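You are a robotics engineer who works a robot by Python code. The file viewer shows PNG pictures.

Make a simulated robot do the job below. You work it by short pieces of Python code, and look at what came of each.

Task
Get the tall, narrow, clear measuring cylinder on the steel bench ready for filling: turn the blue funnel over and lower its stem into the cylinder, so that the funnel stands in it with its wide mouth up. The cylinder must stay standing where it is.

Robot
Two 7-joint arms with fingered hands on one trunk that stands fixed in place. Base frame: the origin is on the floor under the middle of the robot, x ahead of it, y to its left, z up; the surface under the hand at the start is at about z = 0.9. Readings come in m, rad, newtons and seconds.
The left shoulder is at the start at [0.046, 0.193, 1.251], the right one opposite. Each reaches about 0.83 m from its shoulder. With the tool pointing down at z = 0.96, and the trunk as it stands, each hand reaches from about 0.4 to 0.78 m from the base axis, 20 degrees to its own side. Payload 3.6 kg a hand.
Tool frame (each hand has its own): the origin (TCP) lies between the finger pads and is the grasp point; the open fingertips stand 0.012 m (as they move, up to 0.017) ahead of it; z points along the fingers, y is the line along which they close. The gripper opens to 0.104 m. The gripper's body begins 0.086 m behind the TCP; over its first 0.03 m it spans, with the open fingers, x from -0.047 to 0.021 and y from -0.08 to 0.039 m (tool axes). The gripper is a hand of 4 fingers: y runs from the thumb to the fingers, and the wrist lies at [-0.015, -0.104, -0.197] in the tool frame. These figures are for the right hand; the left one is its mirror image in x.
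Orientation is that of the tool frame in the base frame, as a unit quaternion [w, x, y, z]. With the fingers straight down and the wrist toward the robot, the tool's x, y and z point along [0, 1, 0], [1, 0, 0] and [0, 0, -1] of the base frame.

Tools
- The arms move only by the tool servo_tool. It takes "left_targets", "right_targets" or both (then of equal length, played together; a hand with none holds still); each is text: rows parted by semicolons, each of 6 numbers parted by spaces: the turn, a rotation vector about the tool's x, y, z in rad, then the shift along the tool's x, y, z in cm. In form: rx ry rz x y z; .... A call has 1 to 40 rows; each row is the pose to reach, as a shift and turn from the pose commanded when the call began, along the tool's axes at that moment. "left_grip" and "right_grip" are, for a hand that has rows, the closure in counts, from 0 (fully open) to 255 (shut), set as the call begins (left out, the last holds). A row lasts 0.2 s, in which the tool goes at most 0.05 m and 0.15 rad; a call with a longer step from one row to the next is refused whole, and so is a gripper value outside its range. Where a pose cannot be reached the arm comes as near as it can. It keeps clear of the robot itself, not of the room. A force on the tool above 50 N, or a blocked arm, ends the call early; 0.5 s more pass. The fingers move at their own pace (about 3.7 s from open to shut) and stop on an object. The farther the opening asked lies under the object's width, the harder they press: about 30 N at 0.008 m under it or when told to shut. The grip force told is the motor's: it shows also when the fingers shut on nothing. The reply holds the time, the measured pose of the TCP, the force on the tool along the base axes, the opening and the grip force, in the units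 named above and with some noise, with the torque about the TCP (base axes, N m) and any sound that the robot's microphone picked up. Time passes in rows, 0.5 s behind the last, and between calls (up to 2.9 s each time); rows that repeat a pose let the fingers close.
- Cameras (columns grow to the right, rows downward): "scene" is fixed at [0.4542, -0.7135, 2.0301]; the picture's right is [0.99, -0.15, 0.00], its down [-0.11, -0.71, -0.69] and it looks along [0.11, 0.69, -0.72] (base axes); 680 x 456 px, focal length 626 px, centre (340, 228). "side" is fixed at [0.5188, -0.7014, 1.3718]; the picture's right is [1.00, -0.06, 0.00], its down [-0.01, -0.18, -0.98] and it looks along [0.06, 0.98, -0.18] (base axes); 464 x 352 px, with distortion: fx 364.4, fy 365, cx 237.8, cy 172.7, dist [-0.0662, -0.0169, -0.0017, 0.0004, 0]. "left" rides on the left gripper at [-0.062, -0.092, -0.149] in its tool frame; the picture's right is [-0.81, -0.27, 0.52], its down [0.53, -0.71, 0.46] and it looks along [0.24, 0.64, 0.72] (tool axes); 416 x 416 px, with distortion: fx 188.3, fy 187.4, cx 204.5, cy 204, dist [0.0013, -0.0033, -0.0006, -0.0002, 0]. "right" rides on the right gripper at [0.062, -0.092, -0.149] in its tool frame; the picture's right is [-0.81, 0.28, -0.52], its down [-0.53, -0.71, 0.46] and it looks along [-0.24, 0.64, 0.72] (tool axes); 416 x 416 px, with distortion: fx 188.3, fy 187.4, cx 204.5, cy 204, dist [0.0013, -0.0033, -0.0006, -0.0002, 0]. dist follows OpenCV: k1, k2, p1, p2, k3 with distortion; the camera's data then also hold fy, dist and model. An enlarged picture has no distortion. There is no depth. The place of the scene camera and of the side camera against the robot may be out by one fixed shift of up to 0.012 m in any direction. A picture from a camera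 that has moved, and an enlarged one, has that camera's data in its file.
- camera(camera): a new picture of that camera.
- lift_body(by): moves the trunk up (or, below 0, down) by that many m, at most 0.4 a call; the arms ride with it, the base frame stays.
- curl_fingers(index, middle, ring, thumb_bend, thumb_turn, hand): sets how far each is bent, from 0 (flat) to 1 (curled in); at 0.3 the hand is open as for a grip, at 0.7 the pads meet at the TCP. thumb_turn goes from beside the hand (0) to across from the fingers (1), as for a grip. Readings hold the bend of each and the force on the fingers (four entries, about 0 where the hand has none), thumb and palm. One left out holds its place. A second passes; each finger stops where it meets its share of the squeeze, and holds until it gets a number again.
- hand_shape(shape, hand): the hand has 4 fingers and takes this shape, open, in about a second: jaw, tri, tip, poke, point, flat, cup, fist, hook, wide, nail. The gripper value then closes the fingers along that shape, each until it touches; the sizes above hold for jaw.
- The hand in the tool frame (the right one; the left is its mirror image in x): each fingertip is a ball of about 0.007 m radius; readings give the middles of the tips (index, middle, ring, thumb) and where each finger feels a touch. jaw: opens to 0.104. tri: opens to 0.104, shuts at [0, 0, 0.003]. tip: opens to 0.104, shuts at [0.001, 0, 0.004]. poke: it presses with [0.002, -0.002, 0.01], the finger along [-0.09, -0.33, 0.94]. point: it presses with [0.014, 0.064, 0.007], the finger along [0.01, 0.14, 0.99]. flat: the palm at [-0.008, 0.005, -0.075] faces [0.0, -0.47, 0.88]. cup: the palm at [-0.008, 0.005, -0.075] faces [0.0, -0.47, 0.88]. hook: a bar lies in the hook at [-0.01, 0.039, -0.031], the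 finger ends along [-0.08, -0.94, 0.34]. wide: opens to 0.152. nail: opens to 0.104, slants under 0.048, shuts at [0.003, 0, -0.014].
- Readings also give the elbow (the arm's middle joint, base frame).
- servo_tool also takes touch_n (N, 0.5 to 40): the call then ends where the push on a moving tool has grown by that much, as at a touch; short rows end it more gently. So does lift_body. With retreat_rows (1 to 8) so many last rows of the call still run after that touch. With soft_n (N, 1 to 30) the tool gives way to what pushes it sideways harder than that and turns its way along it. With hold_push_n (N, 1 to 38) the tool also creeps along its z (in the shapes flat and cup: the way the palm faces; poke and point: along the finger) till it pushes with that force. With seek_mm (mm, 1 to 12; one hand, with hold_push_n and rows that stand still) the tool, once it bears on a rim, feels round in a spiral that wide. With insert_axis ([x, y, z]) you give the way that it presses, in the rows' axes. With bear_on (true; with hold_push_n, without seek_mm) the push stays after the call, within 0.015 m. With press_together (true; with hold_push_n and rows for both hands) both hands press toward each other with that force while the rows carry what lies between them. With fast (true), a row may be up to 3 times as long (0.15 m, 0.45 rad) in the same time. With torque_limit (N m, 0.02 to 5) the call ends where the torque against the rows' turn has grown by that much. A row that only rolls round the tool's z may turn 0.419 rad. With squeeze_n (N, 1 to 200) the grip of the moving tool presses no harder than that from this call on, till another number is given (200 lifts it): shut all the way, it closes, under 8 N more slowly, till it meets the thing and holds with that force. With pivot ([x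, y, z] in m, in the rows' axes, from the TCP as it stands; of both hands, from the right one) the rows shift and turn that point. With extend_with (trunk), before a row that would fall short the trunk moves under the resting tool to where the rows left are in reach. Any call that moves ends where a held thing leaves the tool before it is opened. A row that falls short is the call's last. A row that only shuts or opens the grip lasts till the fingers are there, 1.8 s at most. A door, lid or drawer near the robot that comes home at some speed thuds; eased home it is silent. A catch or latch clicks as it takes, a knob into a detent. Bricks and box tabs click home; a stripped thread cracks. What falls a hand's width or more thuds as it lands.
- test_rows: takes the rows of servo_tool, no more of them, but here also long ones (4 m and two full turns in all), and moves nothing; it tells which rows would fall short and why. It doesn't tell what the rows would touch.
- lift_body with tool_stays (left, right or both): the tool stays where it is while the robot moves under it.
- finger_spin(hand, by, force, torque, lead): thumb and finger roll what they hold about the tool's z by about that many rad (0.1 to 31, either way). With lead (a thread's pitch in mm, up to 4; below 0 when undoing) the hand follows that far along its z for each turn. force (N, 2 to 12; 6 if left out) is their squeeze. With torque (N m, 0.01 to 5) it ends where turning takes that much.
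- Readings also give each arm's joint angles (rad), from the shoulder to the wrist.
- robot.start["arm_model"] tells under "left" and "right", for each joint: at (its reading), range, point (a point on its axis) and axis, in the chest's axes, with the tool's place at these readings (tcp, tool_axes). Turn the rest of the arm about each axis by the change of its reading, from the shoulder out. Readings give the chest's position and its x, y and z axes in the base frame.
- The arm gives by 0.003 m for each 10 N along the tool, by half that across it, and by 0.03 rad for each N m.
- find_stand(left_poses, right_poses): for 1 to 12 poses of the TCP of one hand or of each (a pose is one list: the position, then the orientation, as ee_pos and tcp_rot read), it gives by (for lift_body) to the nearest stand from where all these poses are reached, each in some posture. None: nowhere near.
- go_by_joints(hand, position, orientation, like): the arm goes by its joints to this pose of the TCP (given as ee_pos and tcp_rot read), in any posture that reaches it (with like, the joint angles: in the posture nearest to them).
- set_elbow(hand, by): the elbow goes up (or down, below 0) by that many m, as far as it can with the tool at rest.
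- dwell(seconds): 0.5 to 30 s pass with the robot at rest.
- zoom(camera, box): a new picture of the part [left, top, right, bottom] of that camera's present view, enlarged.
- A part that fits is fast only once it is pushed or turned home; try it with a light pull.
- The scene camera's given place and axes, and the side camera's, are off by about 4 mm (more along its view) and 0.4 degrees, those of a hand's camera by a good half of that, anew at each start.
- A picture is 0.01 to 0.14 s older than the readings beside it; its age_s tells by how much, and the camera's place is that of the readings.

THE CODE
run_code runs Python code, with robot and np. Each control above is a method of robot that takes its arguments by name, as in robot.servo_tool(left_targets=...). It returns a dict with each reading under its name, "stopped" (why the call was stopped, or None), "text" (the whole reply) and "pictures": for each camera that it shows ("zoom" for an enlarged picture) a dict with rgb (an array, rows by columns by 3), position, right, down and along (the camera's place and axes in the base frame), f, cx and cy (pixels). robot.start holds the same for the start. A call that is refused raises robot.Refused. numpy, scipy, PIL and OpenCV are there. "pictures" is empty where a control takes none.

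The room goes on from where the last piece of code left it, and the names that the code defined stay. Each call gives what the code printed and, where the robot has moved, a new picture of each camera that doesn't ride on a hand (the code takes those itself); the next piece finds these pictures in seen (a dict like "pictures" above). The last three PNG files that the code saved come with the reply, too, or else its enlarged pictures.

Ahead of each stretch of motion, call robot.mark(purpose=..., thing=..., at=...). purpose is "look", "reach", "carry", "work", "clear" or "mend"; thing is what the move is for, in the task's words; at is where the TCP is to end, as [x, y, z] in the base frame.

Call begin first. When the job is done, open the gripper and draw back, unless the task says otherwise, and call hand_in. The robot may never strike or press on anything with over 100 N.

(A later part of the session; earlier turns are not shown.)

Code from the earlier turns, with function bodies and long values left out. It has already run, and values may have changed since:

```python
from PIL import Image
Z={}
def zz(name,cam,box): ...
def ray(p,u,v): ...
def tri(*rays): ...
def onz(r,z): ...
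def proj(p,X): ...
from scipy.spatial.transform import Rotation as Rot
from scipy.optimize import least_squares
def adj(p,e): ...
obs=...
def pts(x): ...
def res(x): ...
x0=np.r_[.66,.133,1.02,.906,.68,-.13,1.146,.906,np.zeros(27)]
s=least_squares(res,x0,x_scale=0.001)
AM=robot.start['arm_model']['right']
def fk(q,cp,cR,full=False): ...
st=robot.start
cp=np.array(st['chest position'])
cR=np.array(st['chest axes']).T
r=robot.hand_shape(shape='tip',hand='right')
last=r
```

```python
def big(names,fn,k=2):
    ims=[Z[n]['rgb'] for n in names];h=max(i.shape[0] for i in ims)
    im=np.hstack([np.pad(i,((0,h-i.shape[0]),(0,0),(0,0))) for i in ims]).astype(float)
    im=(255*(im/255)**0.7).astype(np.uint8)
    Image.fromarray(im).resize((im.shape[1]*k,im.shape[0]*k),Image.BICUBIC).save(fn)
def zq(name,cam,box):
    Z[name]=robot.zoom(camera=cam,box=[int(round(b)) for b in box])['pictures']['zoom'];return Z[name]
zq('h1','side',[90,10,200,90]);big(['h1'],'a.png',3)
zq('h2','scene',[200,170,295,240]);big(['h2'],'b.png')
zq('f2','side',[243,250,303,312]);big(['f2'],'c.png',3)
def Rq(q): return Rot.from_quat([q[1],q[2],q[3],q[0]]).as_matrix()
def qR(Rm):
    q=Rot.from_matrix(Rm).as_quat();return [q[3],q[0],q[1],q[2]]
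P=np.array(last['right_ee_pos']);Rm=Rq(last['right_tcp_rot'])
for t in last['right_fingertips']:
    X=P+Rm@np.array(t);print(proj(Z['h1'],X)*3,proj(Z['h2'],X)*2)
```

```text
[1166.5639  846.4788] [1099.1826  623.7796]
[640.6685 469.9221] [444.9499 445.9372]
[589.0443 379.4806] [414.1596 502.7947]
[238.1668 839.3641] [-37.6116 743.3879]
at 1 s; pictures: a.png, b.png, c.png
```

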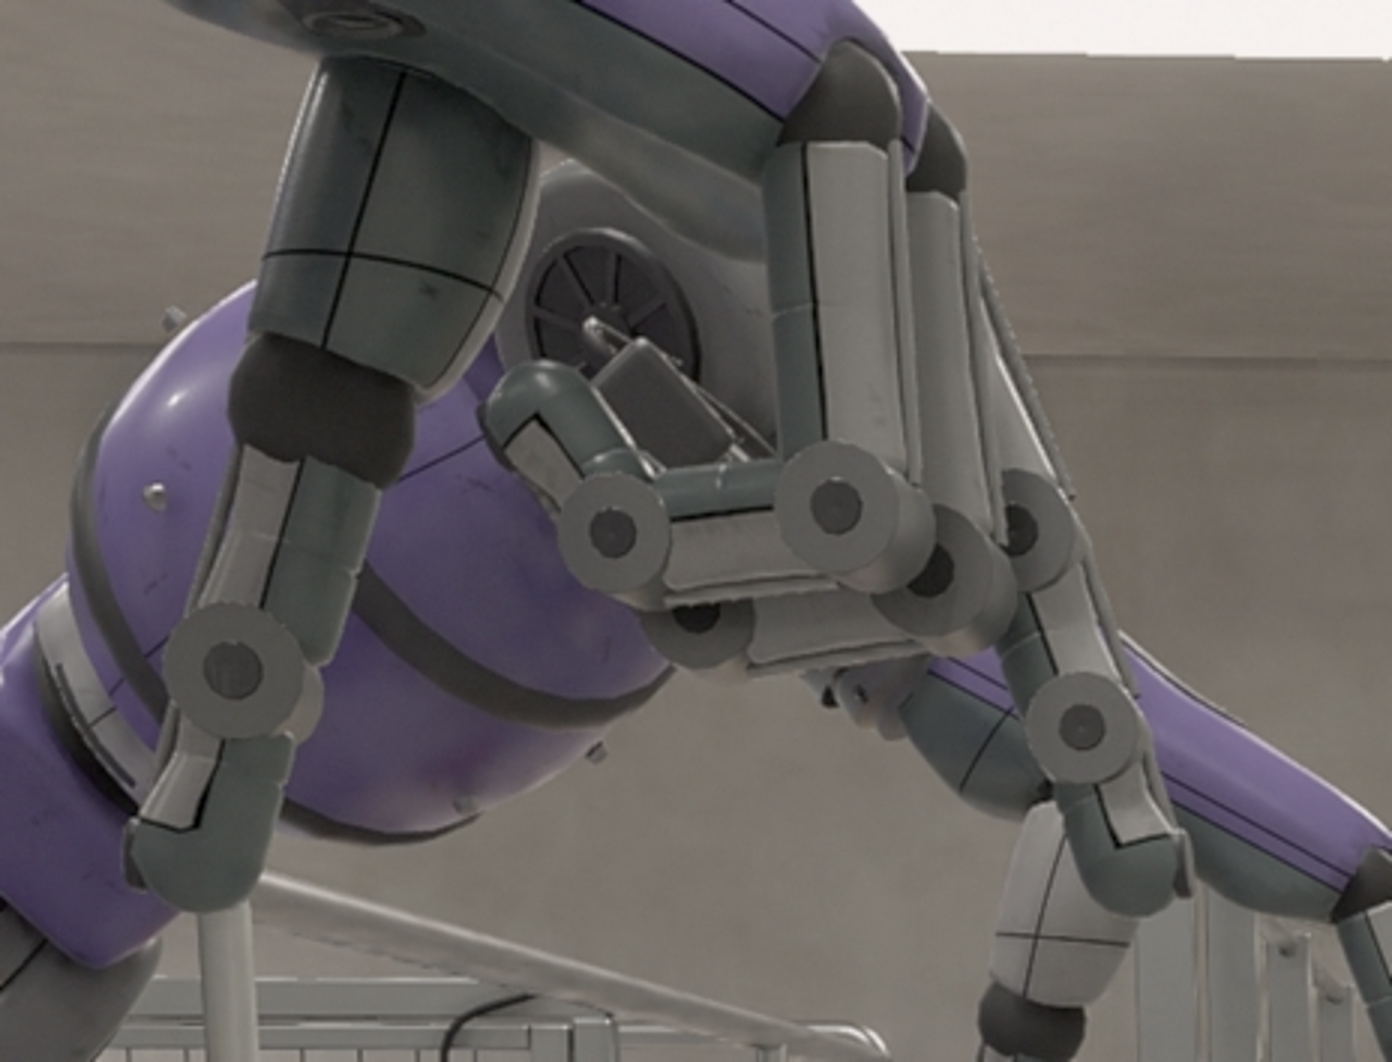

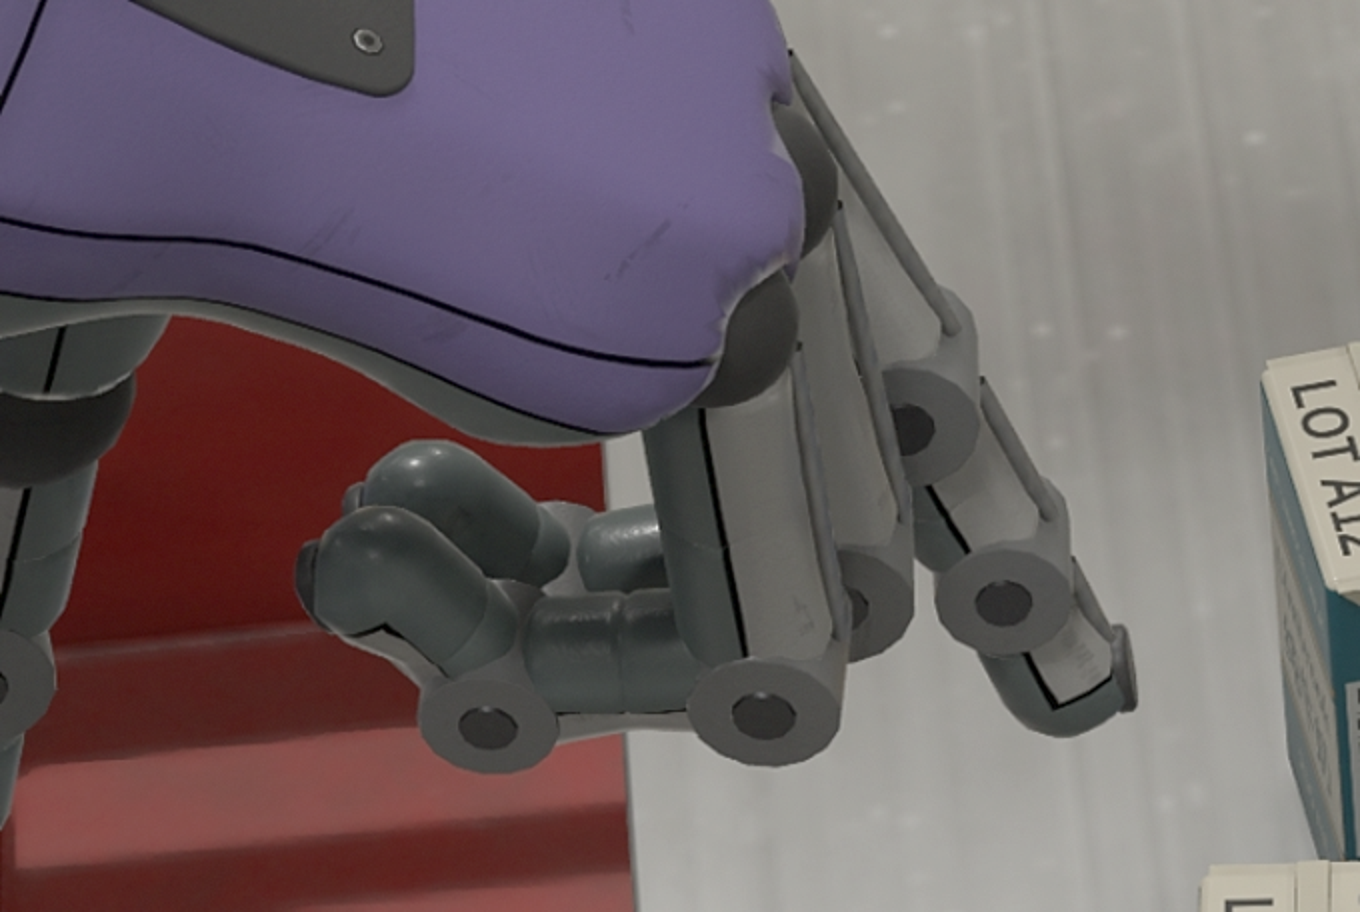

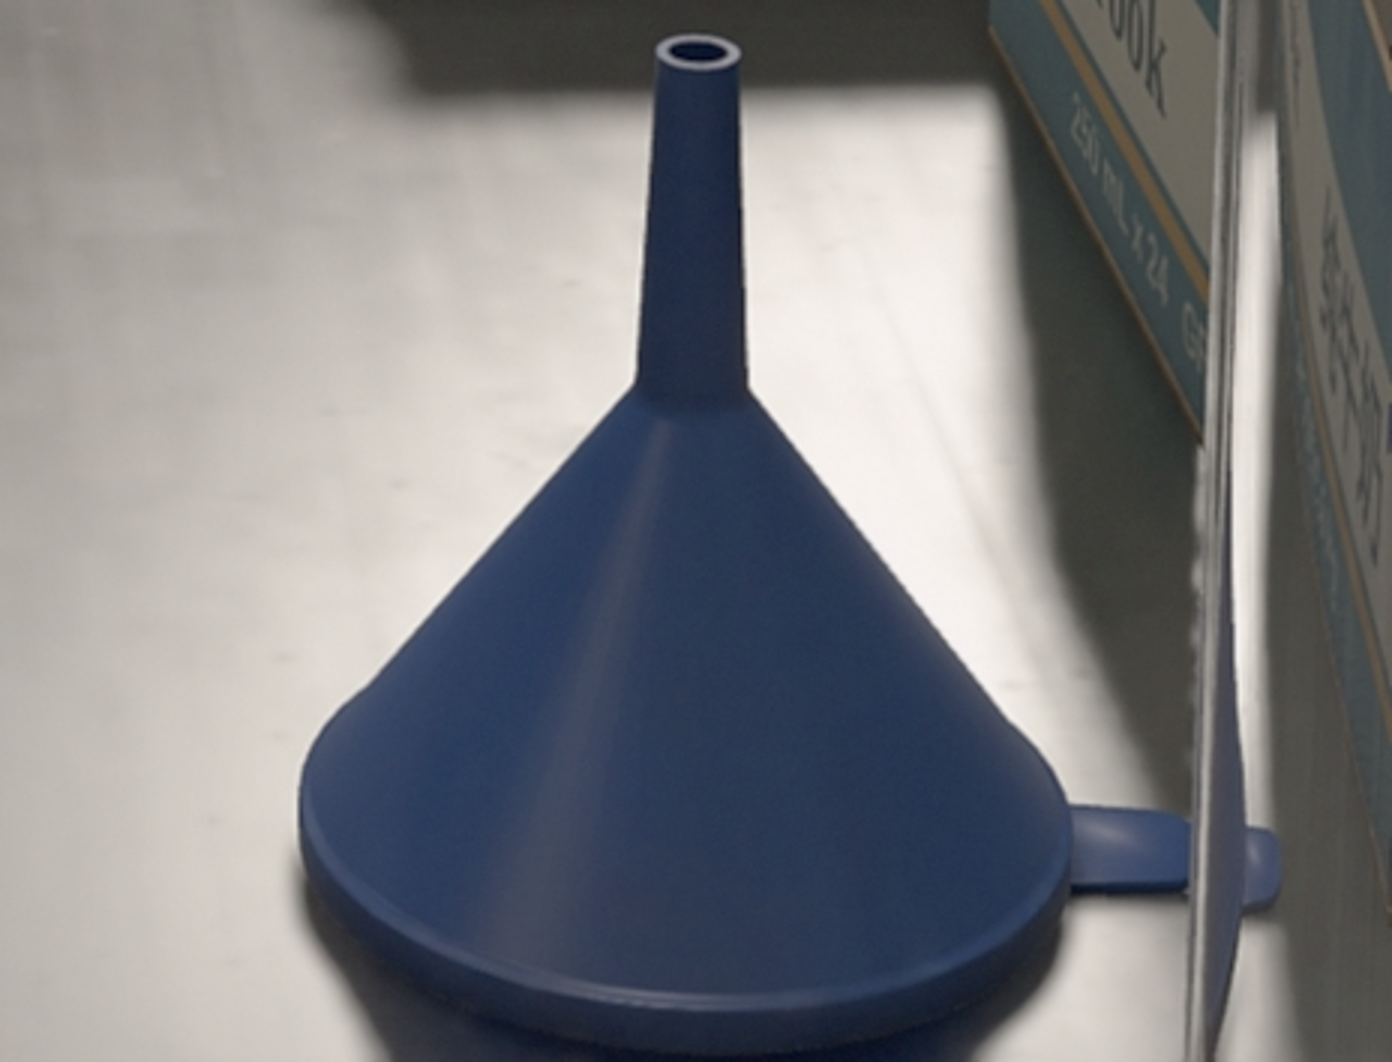

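```python
def ori(psi,phi,al=12):
    a=np.radians(al);R0=np.array([[np.sin(a),0,np.cos(a)],[0,-1,0],[np.cos(a),0,-np.sin(a)]]).T
    return Rot.from_euler('z',psi,degrees=True).as_matrix()@Rot.from_euler('x',phi,degrees=True).as_matrix()@R0
lo,hi=np.array(AM['range']).T
def err(q,P,Rm):
    p,r=fk(q,cp,cR);return np.r_[p-P,0.3*Rot.from_matrix(r@Rm.T).as_rotvec()]
def ik(q0,P,Rm):
    q0=np.clip(q0,lo+.011,hi-.011)
    s=least_squares(lambda q:np.r_[err(q,P,Rm)*100,0.3*(q-q0)],q0,bounds=(lo+.01,hi-.01));return s.x,np.linalg.norm(err(s.x,P,Rm))
rng=np.random.default_rng(0)
def fam(P,Rm,n=14):
    out=[]
    for i in range(n):
        q,e=ik(rng.uniform(lo,hi),P,Rm);q,e=ik(q,P,Rm)
        if e<1e-3: out.append(np.r_[q,fk(q,cp,cR,True)[2][3]])
    out.sort(key=lambda v:(v[5]>0,v[9]))
    for o in out: print('  ',np.round(o,2))
for psi in (45,75):
    print('pick',psi);fam(np.array([.662,.134,.978]),ori(psi,0))
for psi in (-45,-15,15):
    print('place',psi);fam(np.array([.689,-.127,1.165]),ori(psi,-180))
```

```text
pick 45
   [ 0.91 -0.19 -0.71  1.11 -0.93 -0.64  2.63  0.23 -0.12  1.01]
   [ 1.07 -0.05 -1.05  1.11 -0.75 -0.81  2.86  0.26 -0.15  1.03]
   [ 1.09 -0.04 -1.09  1.11 -0.73 -0.83  2.88  0.27 -0.15  1.03]
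   [ 1.44  0.02 -1.71  1.11 -0.37 -1.03 -2.99  0.32 -0.17  1.11]
   [ 0.78 -0.39 -0.34  1.11  2.05  0.42 -0.78  0.19 -0.06  1.01]
   [ 1.52  0.01 -1.84  1.11  2.85  1.06  0.24  0.33 -0.17  1.12]
pick 75
   [ 0.9  -0.35 -0.    1.03  0.85 -0.52  0.28  0.23 -0.09  1.02]
   [ 0.9  -0.39  0.08  1.03  0.82 -0.56  0.21  0.23 -0.08  1.02]
   [ 1.14  0.1  -0.97  1.03  0.17 -0.12  1.97  0.28 -0.2   1.04]
   [ 1.24  0.16 -1.19  1.03 -0.52 -0.14  2.87  0.3  -0.21  1.06]
   [ 0.9  -0.39  0.08  1.03 -2.32  0.56 -2.93  0.23 -0.08  1.02]
   [ 1.12  0.1  -0.94  1.03 -2.85  0.13 -1.32  0.28 -0.2   1.04]
   [ 1.29  0.18 -1.31  1.03  2.41  0.18  0.05  0.31 -0.22  1.08]
place -45
   [ 1.34  0.4  -1.12  1.58 -0.63 -1.12 -0.25  0.3  -0.29  1.1 ]
   [ 1.45  0.44 -1.28  1.58 -0.56 -1.18 -0.15  0.31 -0.3   1.13]
   [ 1.51  0.46 -1.37  1.58 -0.52 -1.22 -0.09  0.32 -0.3   1.14]
   [ 0.88 -0.22 -0.19  1.58  2.31  0.52  2.05  0.23 -0.12  1.  ]
   [ 0.86 -0.37 -0.03  1.58  2.39  0.4   1.79  0.22 -0.08  1.01]
   [ 1.21  0.33 -0.93  1.58  2.44  1.03  2.76  0.29 -0.27  1.07]
place -15
   [ 0.85  0.02 -0.07  1.69  0.68 -0.54 -2.2   0.22 -0.2   0.99]
   [ 0.98  0.44 -0.53  1.69  0.08 -0.34 -1.11  0.24 -0.31  1.03]
   [ 1.33  0.71 -1.11  1.69 -0.6  -0.46 -0.01  0.26 -0.38  1.12]
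   [ 2.04  0.69 -2.13  1.69 -0.73 -0.85  0.75  0.3  -0.37  1.27]
   [-0.94  2.56  0.77  1.69 -0.69 -0.96  0.92  0.31 -0.35  1.31]
   [ 2.3   0.48 -2.56  1.69 -0.64 -1.05  1.05  0.32 -0.32  1.34]
   [ 0.91 -0.39  0.35  1.69 -2.41  0.84  0.41  0.23 -0.08  1.02]
   [ 0.93  0.35 -0.42  1.69 -2.85  0.36  1.71  0.23 -0.29  1.02]
   [ 1.1   0.58 -0.76  1.69  2.85  0.36  2.58  0.25 -0.35  1.07]
   [ 1.17  0.63 -0.87  1.69  2.73  0.38  2.79  0.25 -0.36  1.09]
   [ 1.25  0.68 -1.    1.69  2.61  0.43  2.99  0.26 -0.37  1.11]
   [-0.94  2.56  0.77  1.69  2.45  0.96 -2.22  0.31 -0.35  1.31]
place 15
   [ 1.03  0.06  0.2   1.38  1.43 -1.13 -2.8   0.27 -0.22  1.03]
   [ 1.3   0.74 -0.93  1.38  2.85 -0.45  2.89  0.26 -0.39  1.12]
   [ 2.22  0.6  -2.56  1.38 -1.63 -0.96  1.89  0.31 -0.36  1.31]
   [ 1.04  0.4  -0.24  1.37 -1.26  0.77  0.3   0.25 -0.31  1.05]
   [ 1.18  0.65 -0.68  1.37 -0.69  0.52  0.02  0.25 -0.37  1.09]
   [ 1.2   0.67 -0.73  1.37 -0.6   0.5  -0.04  0.26 -0.37  1.1 ]
   [ 1.24  0.7  -0.81  1.37 -0.48  0.48 -0.11  0.26 -0.38  1.11]
   [-1.14  2.37  1.04  1.37  1.16  0.71 -1.17  0.29 -0.39  1.26]
   [-1.    2.45  0.78  1.37  1.37  0.84 -1.24  0.3  -0.38  1.29]
   [-0.92  2.53  0.6   1.37  1.5   0.95 -1.25  0.31 -0.36  1.31]
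at 1 s; pictures: none, as the robot has not moved
```

```python
from scipy.spatial.transform import Slerp
cmdP=np.array(last['right_ee_pos']);cmdR=Rq(last['right_tcp_rot'])
def rows(poses,P0=None,R0=None):
    P0=cmdP if P0 is None else P0;R0=cmdR if R0 is None else R0
    return '; '.join(' '.join('%.4f'%v for v in np.r_[Rot.from_matrix(R0.T@Rm).as_rotvec(),100*R0.T@(P-P0)]) for P,Rm in poses)
def ease(n):
    t=np.arange(1,n+1)/n;return 0.35*t+0.65*(3*t*t-2*t**3)
def seg(P0,R0,P1,R1,n,via=None):
    sl=Slerp([0,1],Rot.from_matrix([R0,R1]));out=[]
    for s in ease(n):
        s=min(s,1);P=P0+(P1-P0)*s if via is None else (1-s)**2*P0+2*s*(1-s)*np.array(via)+s*s*P1
        out.append((P,sl(s).as_matrix()))
    return out
def sim(poses,q,every=4):
    for i,(P,Rm) in enumerate(poses):
        q,e=ik(q,P,Rm)
        if i%every==every-1 or i==len(poses)-1:
            J=fk(q,cp,cR,True)[2];print(i,np.round(q,2),'el',np.round(J[3],2),'wr',np.round(J[5],2),round(e,4))
    return q
for psi in (70,85):
    print('psi',psi)
    G=np.array([.662,.134,.978]);Rg=ori(psi,0);pre=G-0.05*Rg[:,2]+[0,0,.03]
    A=seg(cmdP,cmdR,pre,Rg,24)+seg(pre,Rg,G,Rg,4)
    q=sim(A,np.array(last['right_joint angles']))
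    B=[(G+[0,0,.05],Rg)]+[((1-s)**2*(G+[0,0,.05])+2*s*(1-s)*np.array([.66,.1,1.25])+s*s*np.array([.689,-.127,1.23]),ori(psi+(15-psi)*s,180*s)) for s in np.linspace(0,1,24)[1:]]
    q=sim(B,q)
    T=(A+B)[1::2]
    print(robot.test_rows(right_targets=rows(T))['text'])
```

```text
psi 70
3 [ 2.46  0.62 -1.14  1.75 -1.57  1.85 -1.91] el [ 0.27 -0.35  1.4 ] wr [ 0.32 -0.12  1.57] 0.0
7 [ 2.23  0.7  -1.16  1.93 -1.74  1.57 -1.68] el [ 0.29 -0.37  1.34] wr [ 0.35 -0.13  1.48] 0.0
11 [ 1.92  0.73 -1.22  2.02 -2.09  1.23 -1.41] el [ 0.3  -0.38  1.26] wr [ 0.39 -0.12  1.36] 0.0
15 [ 1.58  0.65 -1.23  1.92 -2.55  0.9  -1.15] el [ 0.3  -0.36  1.17] wr [ 0.43 -0.11  1.23] 0.0
19 [ 1.12  0.39 -0.91  1.65 -2.85  0.64 -1.25] el [ 0.27 -0.29  1.05] wr [ 0.46 -0.08  1.11] 0.0002
23 [ 0.94  0.15 -0.67  1.39 -2.85  0.39 -1.51] el [ 0.24 -0.22  1.01] wr [ 0.48 -0.06  1.04] 0.0
27 [ 0.97 -0.04 -0.64  1.09 -2.85  0.23 -1.65] el [ 0.25 -0.16  1.01] wr [ 0.5  -0.01  1.  ] 0.0
3 [ 1.14  0.04 -0.69  1.41 -2.84  0.86 -1.1 ] el [ 0.29 -0.19  1.05] wr [ 0.5  -0.01  1.15] 0.0
7 [ 1.27 -0.03 -0.48  1.42 -2.64  1.29 -0.81] el [ 0.31 -0.17  1.08] wr [ 0.52 -0.04  1.24] 0.0
11 [ 1.35 -0.08 -0.23  1.35 -2.48  1.53 -0.49] el [ 0.32 -0.16  1.11] wr [ 0.54 -0.09  1.29] 0.0
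15 [ 1.36 -0.1   0.04  1.34 -2.34  1.61 -0.16] el [ 0.33 -0.16  1.11] wr [ 0.55 -0.16  1.3 ] 0.0
19 [ 1.31 -0.14  0.31  1.38 -2.22  1.58  0.15] el [ 0.32 -0.16  1.1 ] wr [ 0.54 -0.23  1.26] 0.0
23 [ 1.24 -0.21  0.57  1.44 -2.11  1.45  0.39] el [ 0.3  -0.14  1.08] wr [ 0.53 -0.28  1.2 ] 0.0
right hand would fall short: row 16, 17, 23, 24, 25, 26 (row 16: the arm would meet the robot's body; short by 0.036 m and 0.297 rad; another posture of the arm reaches the last pose; with extend_with the robot looks for a place from which the rows are in reach)
right fingertips at the last pose, as now bent (base frame): [[0.676, -0.071, 1.23], [0.649, -0.142, 1.23], [0.639, -0.148, 1.244], [0.706, -0.184, 1.23]]
psi 85
3 [ 2.45  0.62 -1.14  1.73 -1.56  1.85 -1.95] el [ 0.27 -0.35  1.4 ] wr [ 0.33 -0.13  1.57] 0.0
7 [ 2.21  0.69 -1.14  1.87 -1.69  1.55 -1.79] el [ 0.29 -0.37  1.34] wr [ 0.37 -0.14  1.49] 0.0
11 [ 1.9   0.73 -1.18  1.91 -1.92  1.15 -1.65] el [ 0.3  -0.38  1.26] wr [ 0.42 -0.14  1.36] 0.0
15 [ 1.59  0.65 -1.19  1.76 -2.16  0.72 -1.57] el [ 0.3  -0.36  1.18] wr [ 0.47 -0.13  1.23] 0.0
19 [ 1.41  0.5  -1.23  1.44 -2.16  0.3  -1.65] el [ 0.3  -0.32  1.12] wr [ 0.51 -0.12  1.12] 0.0
23 [ 1.54  0.36 -1.62  1.12 -2.   -0.14 -1.52] el [ 0.33 -0.28  1.14] wr [ 0.54 -0.1   1.04] 0.0
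27 [ 1.5   0.16 -1.7   0.86 -2.03 -0.24 -1.46] el [ 0.33 -0.21  1.12] wr [ 0.54 -0.05  1.  ] 0.0
3 [ 1.45  0.27 -1.14  1.28 -2.27  0.54 -1.15] el [ 0.33 -0.25  1.12] wr [ 0.53 -0.05  1.15] 0.0
7 [ 1.56  0.28 -1.    1.3  -2.04  0.96 -0.77] el [ 0.34 -0.25  1.16] wr [ 0.54 -0.06  1.24] 0.0
11 [ 1.61  0.29 -0.85  1.24 -1.81  1.16 -0.42] el [ 0.34 -0.26  1.18] wr [ 0.56 -0.11  1.29] 0.0
15 [ 1.54  0.35 -0.68  1.24 -1.61  1.18 -0.07] el [ 0.33 -0.28  1.16] wr [ 0.57 -0.17  1.3 ] 0.0
19 [ 1.38  0.43 -0.48  1.33 -1.47  1.03  0.27] el [ 0.31 -0.31  1.13] wr [ 0.55 -0.23  1.26] 0.0
23 [ 1.14  0.44 -0.27  1.44 -1.36  0.75  0.51] el [ 0.27 -0.32  1.07] wr [ 0.53 -0.28  1.2 ] 0.0
right hand would fall short: row 23, 24, 25, 26 (row 23: the arm is stretched; short by 0.024 m and 4.677 rad; another posture of the arm reaches the last pose; with extend_with the robot looks for a place from which the rows are in reach)
right fingertips at the last pose, as now bent (base frame): [[0.676, -0.071, 1.23], [0.649, -0.142, 1.23], [0.639, -0.148, 1.244], [0.706, -0.184, 1.23]]
at 1 s; pictures: scene, side
```

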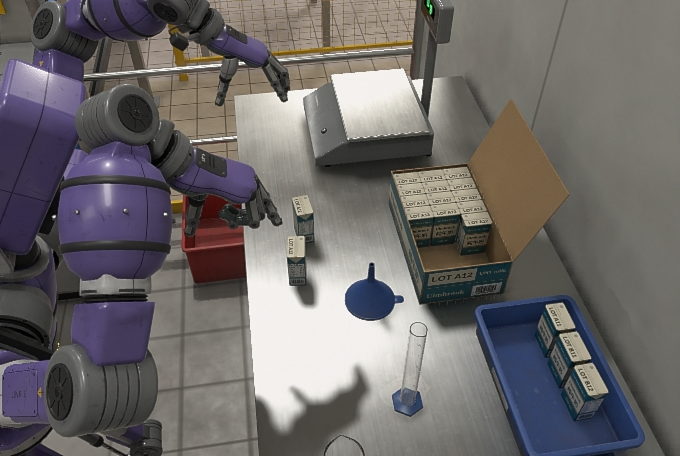

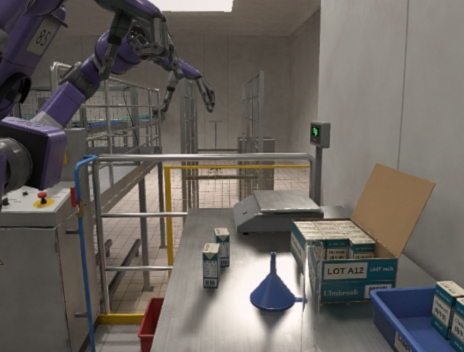

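```python
def rows(poses,P0=None,R0=None):
    P0=cmdP if P0 is None else P0;R0=cmdR if R0 is None else R0
    out=[];pv=np.zeros(3)
    for P,Rm in poses:
        v=Rot.from_matrix(R0.T@Rm).as_rotvec();n=np.linalg.norm(v)
        if n>1e-6:
            w=v*(n-2*np.pi)/n
            if np.linalg.norm(w-pv)<np.linalg.norm(v-pv): v=w
        pv=v;out.append(' '.join('%.4f'%a for a in np.r_[v,100*R0.T@(P-P0)]))
    return '; '.join(out)
SP=[((0,.04,0),.012),((0,-.04,0),.012),((-.03,.03,-.075),.018),((.01,.03,-.075),.018),((.005,.045,-.04),.012),((-.03,.015,-.04),.015),((-.012,-.02,-.1),.04),((-.015,-.06,-.14),.045),((-.015,-.104,-.197),.06),((.064,-.1,-.16),.03),((.005,-.045,-.06),.02)]
def dbox(X,a,b): return np.linalg.norm(np.maximum(0,np.maximum(np.array(a)-X,X-np.array(b))))
OB=dict(cyl=([.67,-.145,.9],[.707,-.11,1.15]),milk=([.48,.185,.9],[.56,.4,1.01]),box=([.76,.09,.9],[1.1,.5,1.02]),beaker=([.49,-.47,.9],[.58,-.22,1.03]),table=([.383,-1,.8],[1.2,1,.9]),lhand=([.3,.19,1.35],[.53,.33,1.6]))
def clear(poses):
    return {k:round(min(dbox(P+Rm@np.array(c),*b)-r for P,Rm in poses for c,r in SP),3) for k,b in OB.items()}
for psi,al in ((78,15),(85,15),(92,15),(85,20)):
    print('psi',psi,al)
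    G=np.array([.662,.13,.978]);Rg=ori(psi,0,al);pre=G-0.04*Rg[:,2]+[0,0,.03]
    A=seg(cmdP,cmdR,pre,Rg,24)+seg(pre,Rg,G,Rg,4)
    q=sim(A,np.array(last['right_joint angles']),24)
    B=[(G+[0,0,.05],Rg)]+[((1-s)**2*(G+[0,0,.05])+2*s*(1-s)*np.array([.63,.11,1.2])+s*s*np.array([.66,-.02,1.22]),ori(psi+(25-psi)*s,180*s,al)) for s in np.linspace(0,1,24)[1:]]
    C=[(np.array([.685,-.129,1.21]),ori(15,180,al)),(np.array([.685,-.129,1.165]),ori(15,180,al))]
    q=sim(B+C,q,12)
    print(clear(A),clear(B))
    print(robot.test_rows(right_targets=rows((A+B)[1::2]+C))['text'])
```

```text
psi 78 15
23 [ 1.25  0.32 -1.11  1.27 -2.68  0.23 -1.27] el [ 0.29 -0.27  1.07] wr [ 0.51 -0.08  1.05] 0.0
27 [ 1.23  0.16 -1.11  1.03 -2.73  0.12 -1.3 ] el [ 0.3  -0.22  1.06] wr [ 0.52 -0.04  1.01] 0.0
11 [ 1.47  0.19 -0.69  1.28 -1.95  1.26 -0.49] el [ 0.34 -0.23  1.14] wr [ 0.55 -0.09  1.26] 0.0
23 [ 1.08  0.12 -0.14  1.46 -1.54  0.95  0.44] el [ 0.28 -0.23  1.04] wr [ 0.53 -0.2   1.18] 0.0
25 [ 0.99  0.21  0.02  1.37 -1.46  0.96  0.26] el [ 0.25 -0.26  1.03] wr [ 0.52 -0.28  1.13] 0.0
{'cyl': np.float64(0.075), 'milk': np.float64(0.066), 'box': np.float64(0.047), 'beaker': np.float64(0.085), 'table': np.float64(0.044), 'lhand': np.float64(0.201)} {'cyl': np.float64(0.033), 'milk': np.float64(0.068), 'box': np.float64(0.047), 'beaker': np.float64(0.071), 'table': np.float64(0.094), 'lhand': np.float64(0.2)}
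every row is in reach
right fingertips at the last pose, as now bent (base frame): [[0.672, -0.073, 1.165], [0.645, -0.144, 1.163], [0.634, -0.15, 1.176], [0.702, -0.186, 1.166]]
psi 85 15
23 [ 1.53  0.35 -1.58  1.13 -1.97 -0.06 -1.6 ] el [ 0.33 -0.27  1.14] wr [ 0.54 -0.09  1.05] 0.0001
27 [ 1.52  0.18 -1.69  0.9  -1.99 -0.18 -1.53] el [ 0.33 -0.22  1.13] wr [ 0.54 -0.05  1.01] 0.0
11 [ 1.61  0.29 -0.97  1.22 -1.65  1.1  -0.55] el [ 0.34 -0.26  1.18] wr [ 0.56 -0.09  1.26] 0.0
23 [ 1.18  0.4  -0.51  1.46 -1.14  0.65  0.35] el [ 0.28 -0.3   1.07] wr [ 0.53 -0.2   1.18] 0.0
25 [ 1.03  0.46 -0.33  1.37 -1.07  0.7   0.15] el [ 0.25 -0.32  1.05] wr [ 0.52 -0.28  1.13] 0.0
{'cyl': np.float64(0.063), 'milk': np.float64(0.069), 'box': np.float64(0.044), 'beaker': np.float64(0.07), 'table': np.float64(0.044), 'lhand': np.float64(0.202)} {'cyl': np.float64(0.029), 'milk': np.float64(0.071), 'box': np.float64(0.047), 'beaker': np.float64(0.071), 'table': np.float64(0.094), 'lhand': np.float64(0.204)}
every row is in reach
right fingertips at the last pose, as now bent (base frame): [[0.672, -0.073, 1.165], [0.645, -0.144, 1.163], [0.634, -0.15, 1.176], [0.702, -0.186, 1.166]]
psi 92 15
23 [ 1.25  0.18 -0.84  0.94 -1.3   0.48 -2.89] el [ 0.3  -0.23  1.08] wr [ 0.57 -0.11  1.05] 0.0
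27 [ 1.16 -0.03 -0.55  0.79 -1.57  0.56 -2.99] el [ 0.29 -0.17  1.06] wr [ 0.56 -0.07  1.02] 0.007
11 [ 1.43  0.03 -0.4   1.14 -2.07  1.46 -0.76] el [ 0.34 -0.19  1.13] wr [ 0.57 -0.1   1.26] 0.0
23 [ 1.09 -0.14  0.18  1.46 -1.82  1.23  0.41] el [ 0.28 -0.15  1.04] wr [ 0.53 -0.2   1.18] 0.0
25 [ 1.03 -0.03  0.33  1.37 -1.76  1.22  0.25] el [ 0.27 -0.19  1.03] wr [ 0.52 -0.28  1.13] 0.0
{'cyl': np.float64(0.041), 'milk': np.float64(0.072), 'box': np.float64(0.04), 'beaker': np.float64(0.056), 'table': np.float64(0.044), 'lhand': np.float64(0.202)} {'cyl': np.float64(0.026), 'milk': np.float64(0.074), 'box': np.float64(0.045), 'beaker': np.float64(0.071), 'table': np.float64(0.094), 'lhand': np.float64(0.204)}
right hand would fall short: row 14 (row 14: joint 7 at its end (1 is at the shoulder); short by 0.017 m and 0.0 rad; another posture of the arm reaches the last pose; with extend_with the robot looks for a place from which the rows are in reach)
right fingertips at the last pose, as now bent (base frame): [[0.672, -0.073, 1.165], [0.645, -0.144, 1.163], [0.634, -0.15, 1.176], [0.702, -0.186, 1.166]]
psi 85 20
23 [ 1.48  0.36 -1.4   1.17 -1.96  0.13 -1.78] el [ 0.32 -0.27  1.13] wr [ 0.54 -0.09  1.08] 0.0001
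27 [ 1.51  0.2  -1.62  0.95 -1.89 -0.04 -1.73] el [ 0.33 -0.23  1.13] wr [ 0.54 -0.05  1.03] 0.0001
11 [ 1.66  0.28 -1.    1.11 -1.52  1.13 -0.71] el [ 0.35 -0.25  1.19] wr [ 0.58 -0.1   1.27] 0.0
23 [ 1.17  0.39 -0.53  1.42 -0.97  0.63  0.12] el [ 0.28 -0.3   1.07] wr [ 0.53 -0.2   1.17] 0.0
25 [ 1.03  0.45 -0.35  1.33 -0.9   0.7  -0.07] el [ 0.25 -0.32  1.05] wr [ 0.53 -0.28  1.11] 0.0
{'cyl': np.float64(0.065), 'milk': np.float64(0.069), 'box': np.float64(0.044), 'beaker': np.float64(0.08), 'table': np.float64(0.048), 'lhand': np.float64(0.201)} {'cyl': np.float64(0.015), 'milk': np.float64(0.071), 'box': np.float64(0.047), 'beaker': np.float64(0.063), 'table': np.float64(0.098), 'lhand': np.float64(0.2)}
every row is in reach
right fingertips at the last pose, as now bent (base frame): [[0.672, -0.073, 1.166], [0.645, -0.144, 1.159], [0.633, -0.15, 1.171], [0.702, -0.186, 1.166]]
at 1 s; pictures: scene, side
```

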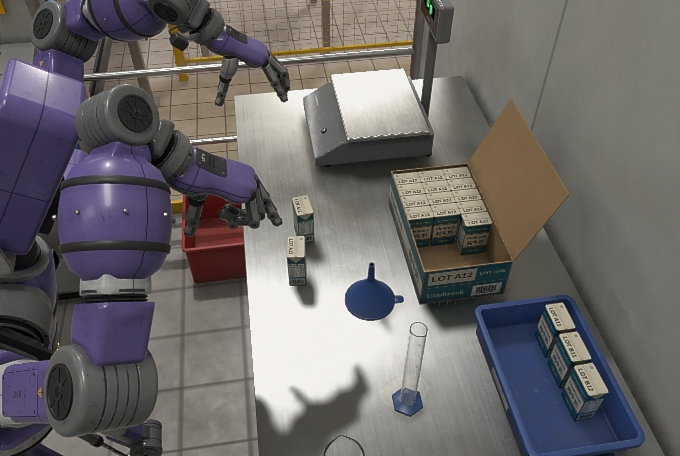

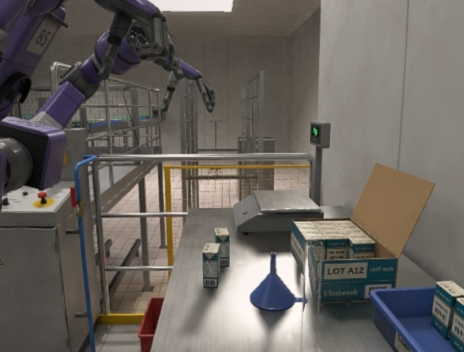

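```python
def show(r):
    print('stopped',r['stopped'])
    for l in r['text'].split('\n'):
        if not l.startswith('left_'): print(l)
def go(poses,**kw):
    global cmdP,cmdR,last
    r=robot.servo_tool(right_targets=rows(poses),**kw);last=r
    if r['stopped'] is None: cmdP,cmdR=np.array(poses[-1][0]),poses[-1][1]
    else: cmdP=np.array(r['right_ee_pos']);cmdR=Rq(r['right_tcp_rot'])
    show(r);print('miss',np.array(r['right_ee_pos'])-poses[-1][0],Rot.from_matrix(Rq(r['right_tcp_rot'])@poses[-1][1].T).as_rotvec());return r
CAL=[('h1',1,last),('h2',0,last)]
psi,al=80,15
G=np.array([.662,.13,.978]);Rg=ori(psi,0,al);pre=G-0.035*Rg[:,2]+[0,0,.02]
A=seg(cmdP,cmdR,pre,Rg,22)
t=robot.test_rows(right_targets=rows(A+seg(pre,Rg,G,Rg,4)))['text'];print(t,clear(A))
if t.startswith('every'):
    robot.mark(purpose='reach',thing='blue funnel',at=list(G))
    go(A,right_grip=125)
```

```text
every row is in reach
right fingertips at the last pose, as now bent (base frame): [[0.72, 0.121, 0.977], [0.651, 0.088, 0.98], [0.646, 0.077, 0.966], [0.605, 0.142, 0.977]] {'cyl': np.float64(0.076), 'milk': np.float64(0.087), 'box': np.float64(0.052), 'beaker': np.float64(0.083), 'table': np.float64(0.073), 'lhand': np.float64(0.201)}
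stopped None
t: 5.8
right_ee_pos: [0.656, 0.0963, 1.0069]
right_tcp_rot: [-0.392, 0.608, 0.51, 0.466]
right_wrist_force: [0.4, 0.3, 0.4]
right_moment: [-0.02, -0.03, -0.01]
right_width: 0.0519
right_gripper_force: 0.0
right_shape: tip
right_bend: [0.49, 0.93, 0.95, 0.51, 1.0]
right_finger forces: [0.0, 0.1, 0.1, 0.0, 0.0, 0.0]
right_fingertips: [[-0.0001, 0.0333, 0.0043], [-0.0089, -0.0036, -0.0464], [-0.0242, -0.0066, -0.0558], [0.0005, -0.0344, 0.0023]]
right_joint angles: [1.274, 0.305, -1.157, 1.192, -2.475, 0.155, -1.447]
right_elbow: [0.2989, -0.2614, 1.0764]
right joints allow a turn about the tool's z of: [1.571, -0.873]
trunk travel left (down, up): [-0.477, 0.06]
chest position: [0.0272, -0.0001, 1.2574]
chest axes: [[0.9432, 0.0, -0.3323], [0.0, 1.0, 0.0], [0.3323, 0.0, 0.9432]]
miss [-0.0001 -0.0004 -0.0002] [0.0003 0.0013 0.0007]
at 6 s; pictures: scene, side
```

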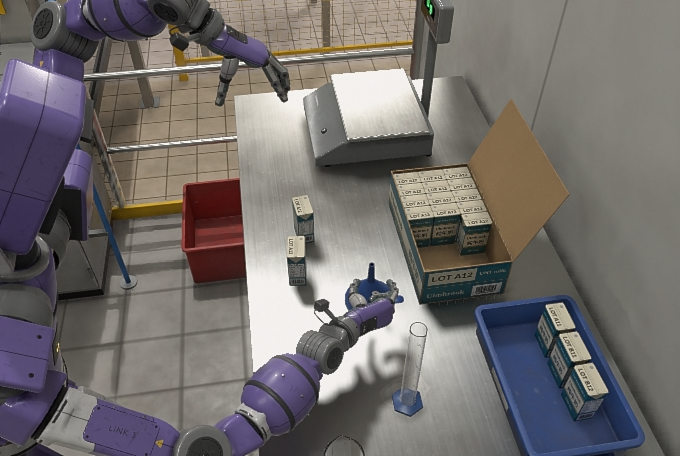

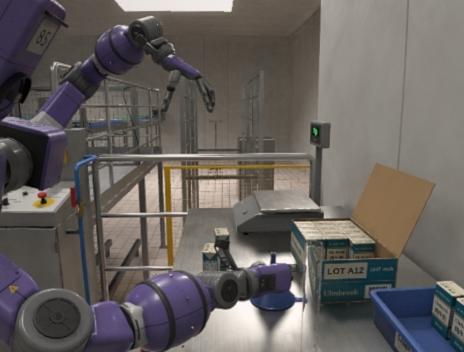

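```python
def tips(r):
    return np.array(r['right_ee_pos'])+np.array(r['right_fingertips'])@Rq(r['right_tcp_rot']).T
def zat(name,cam,X,half):
    p=robot.camera(camera=cam)['pictures'][cam];u,v=proj(p,X);H,W=p['rgb'].shape[:2]
    return zq(name,cam,[max(0,u-half),max(0,v-half),min(W,u+half),min(H,v+half)])
preR=last
X=[.66,.115,1.0]
zat('p_sc','scene',X,38);zat('p_r','right',X,60);zat('p_l','left',X,33);zat('p_si','side',X,30)
big(['p_sc'],'a.png');big(['p_r','p_l'],'b.png');big(['p_si'],'c.png')
for n in ('p_sc','p_r','p_l','p_si'):
    print(n,proj(Z[n],np.vstack([tips(last)[[0,3]],[.662,.1342,1.0223],[.662,.1342,.9703]]))*2)
```

```text
p_sc [[868.6495 503.8492]
 [482.2991 501.4297]
 [674.8875 290.5485]
 [663.1857 477.6852]]
p_r [[515.0038 206.8934]
 [380.0661 607.9324]
 [227.6261 366.6772]
 [450.7214 534.9617]]
p_l [[415.0532 275.5623]
 [551.489  493.0173]
 [312.3527 410.3099]
 [354.6678 516.8963]]
p_si [[625.052  363.1036]
 [290.6421 345.1315]
 [460.3264 212.1821]
 [455.7972 442.8835]]
at 6 s; pictures: a.png, b.png, c.png
```

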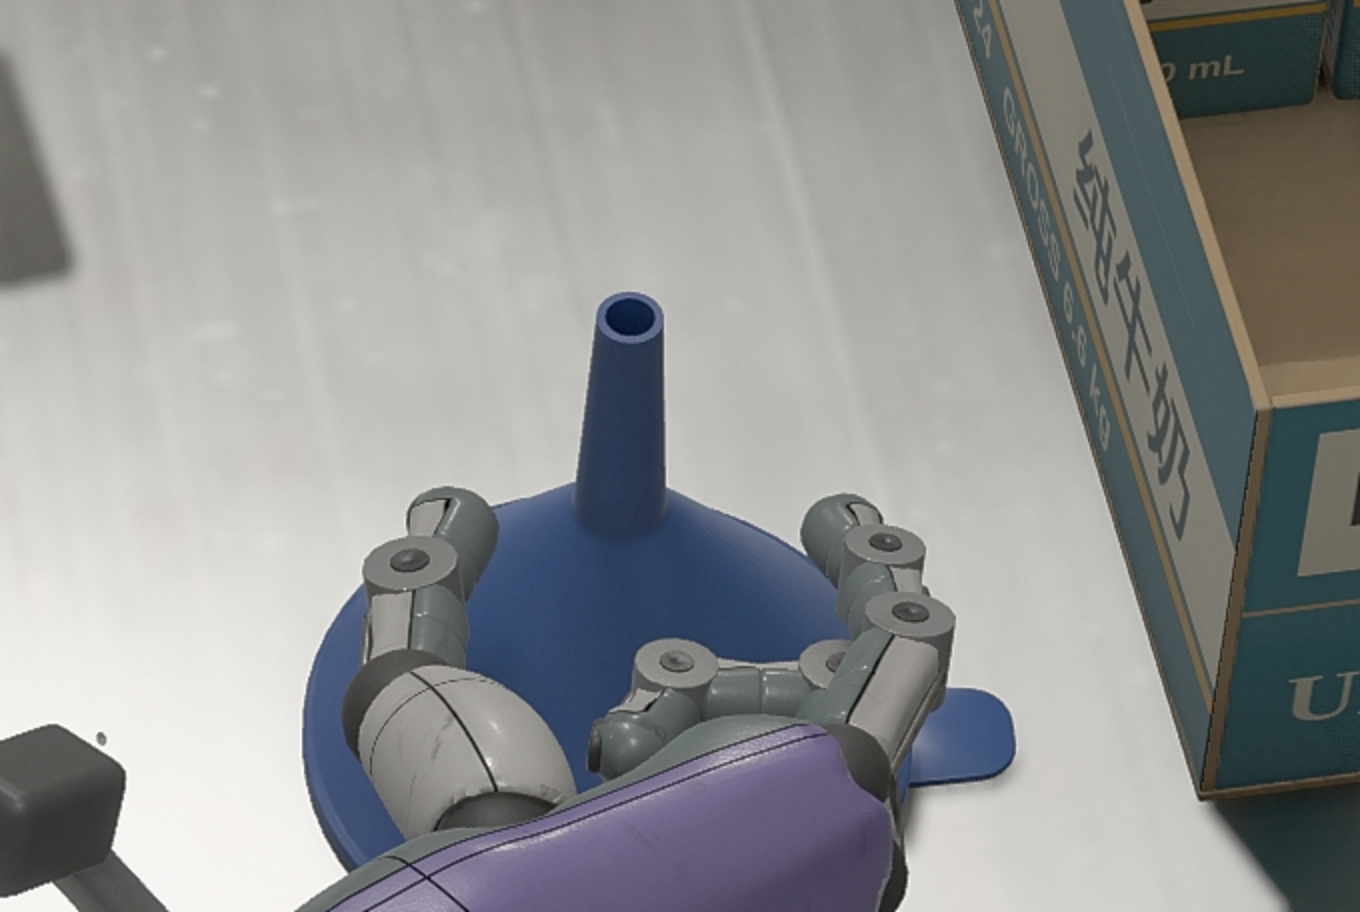

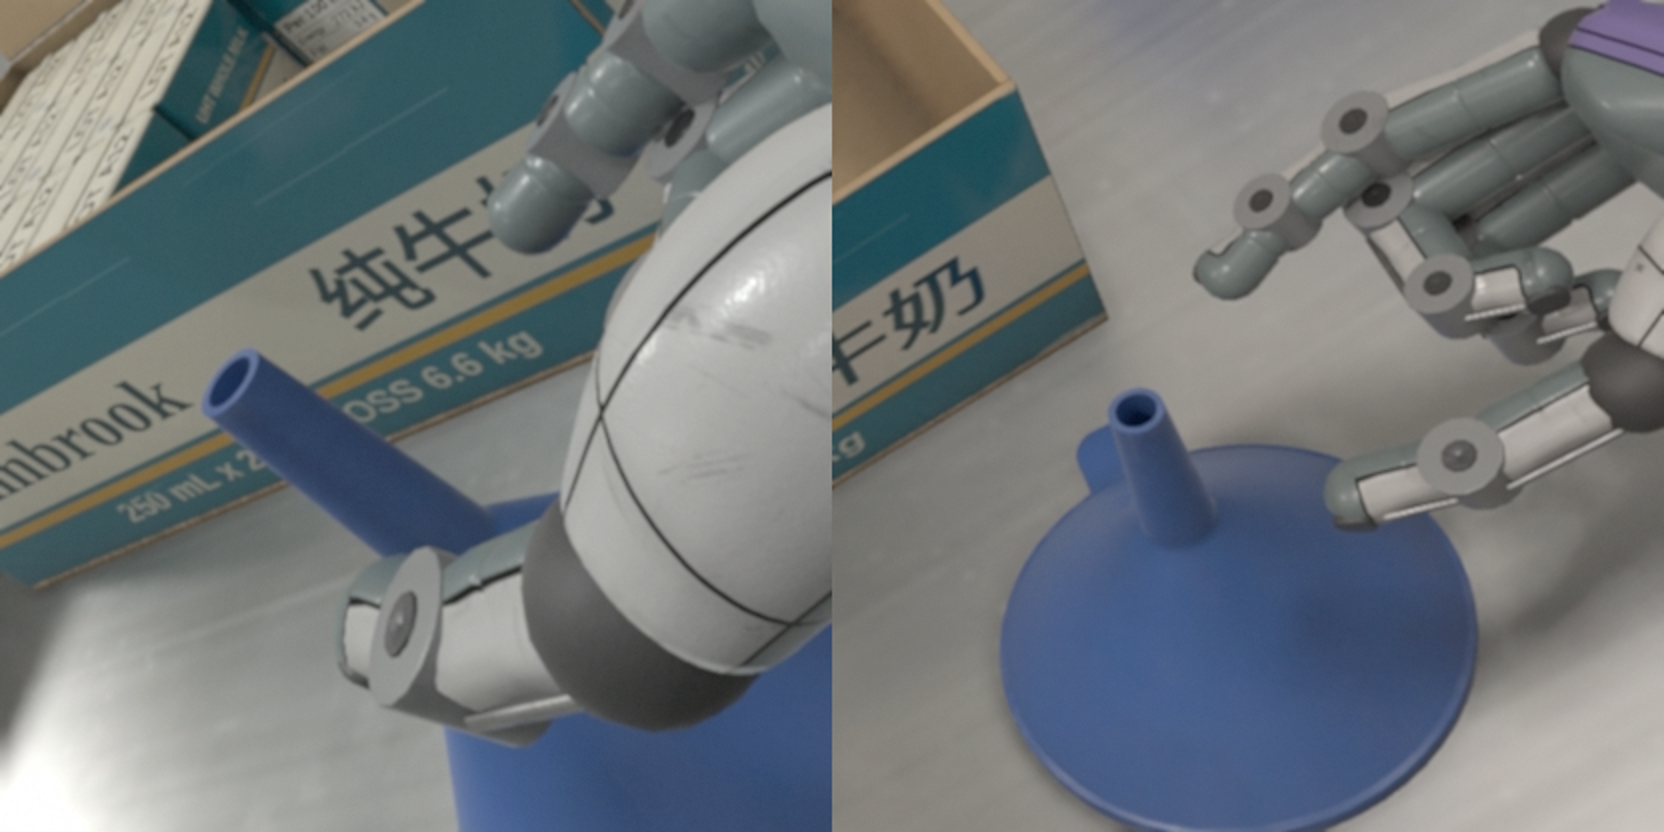

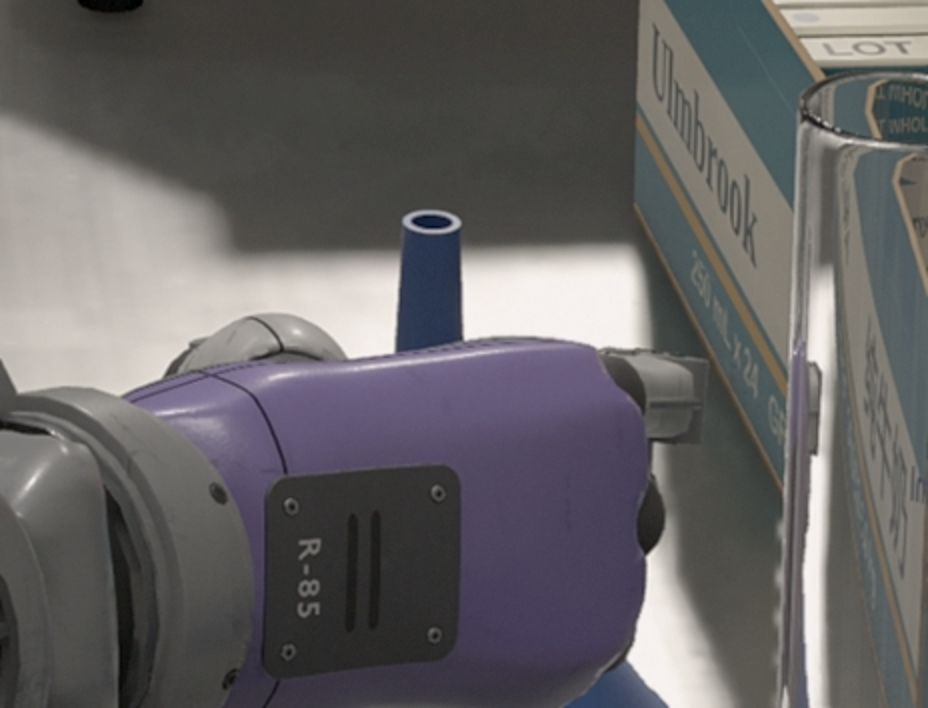

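```python
def r2(n,u,v,k=2): return ray(Z[n],u/k,v/k)
print('index',tri(r2('p_sc',841,533),r2('p_r',528,214),r2('p_l',396,271)),tips(last)[0])
print('thumb',tri(r2('p_sc',454,530),r2('p_r',392,615),r2('p_l',525,492)),tips(last)[3])
print('tip raw',tri(r2('p_sc',629,317),r2('p_r',233,383),r2('p_l',304,409)))
print('tip corr',tri(r2('p_sc',657,288),r2('p_r',220,376),r2('p_l',326,412)))
print('neck corr',tri(r2('p_sc',649,476),r2('p_r',445,545),r2('p_l',368,519)))
print('tip r only',tri(r2('p_r',233,383),ray(Z['rf'],236.5,87.5)))
```

```text
index (array([0.6894, 0.0947, 1.0029]), [0.005649391428269285, 0.0007360374984519149, 0.005411977086298061]) [0.6895 0.0946 1.0056]
thumb (array([0.6227, 0.106 , 1.003 ]), [0.006035933797033161, 0.0010183100362597117, 0.005136098674821068]) [0.6225 0.1046 1.0068]
tip raw (array([0.6584, 0.1335, 1.0213]), [0.005590121897322481, 0.0009056709251331216, 0.005265217235985914])
tip corr (array([0.6585, 0.1328, 1.0243]), [0.0005897649213414081, 0.0005008930179054459, 0.0002770645393195455])
neck corr (array([0.6586, 0.1327, 0.9727]), [0.0005178753258948516, 0.00030542247772427807, 0.00029477424697073274])
tip r only (array([0.6602, 0.1328, 1.0214]), [0.0010551130046648645, 0.0010551130046649465])
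at 6 s; pictures: none, as the robot has not moved
```

```python
S=np.array([.659,.1328,.9785]);G=S-0.003*Rg[:,2]
robot.mark(purpose='reach',thing='blue funnel',at=list(G))
go(seg(cmdP,cmdR,G,Rg,5),right_grip=165)
zat('g_sc','scene',S,30);zat('g_r','right',S,50);zat('g_l','left',S,25)
big(['g_sc'],'a.png');big(['g_r','g_l'],'b.png')
for n in ('g_sc','g_r','g_l'):
    print(n,proj(Z[n],np.vstack([tips(last)[[0,3]],S]))*2)
```

```text
stopped None
t: 7.2
right_ee_pos: [0.6578, 0.1298, 0.979]
right_tcp_rot: [-0.391, 0.608, 0.51, 0.466]
right_wrist_force: [0.1, -0.4, -0.1]
right_moment: [0.01, 0.02, 0.0]
right_width: 0.0358
right_gripper_force: 0.0
right_shape: tip
right_bend: [0.55, 0.93, 0.95, 0.57, 1.0]
right_finger forces: [0.1, 0.0, 0.0, 0.0, 0.1, 0.0]
right_fingertips: [[0.0009, 0.0262, 0.0032], [-0.0089, -0.0036, -0.0464], [-0.0242, -0.0066, -0.0558], [-0.0003, -0.0253, 0.0032]]
right_joint angles: [1.253, 0.18, -1.161, 1.028, -2.508, 0.087, -1.473]
right_elbow: [0.3006, -0.2221, 1.071]
right joints allow a turn about the tool's z of: [1.396, -0.698]
trunk travel left (down, up): [-0.477, 0.06]
chest position: [0.0271, -0.0, 1.2574]
chest axes: [[0.9431, 0.0, -0.3324], [0.0, 1.0, -0.0001], [0.3324, 0.0001, 0.9431]]
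miss [-0.0007 -0.0001 -0.0003] [-0.001   0.0003 -0.0002]
g_sc [[851.8227 456.5712]
 [490.6343 457.5752]
 [672.6229 456.9388]]
g_r [[467.1316 247.3016]
 [347.502  620.3773]
 [412.9637 415.5235]]
g_l [[352.6885 309.1813]
 [469.6361 533.0489]
 [409.1476 417.1521]]
at 7 s; pictures: scene, side, a.png, b.png
```

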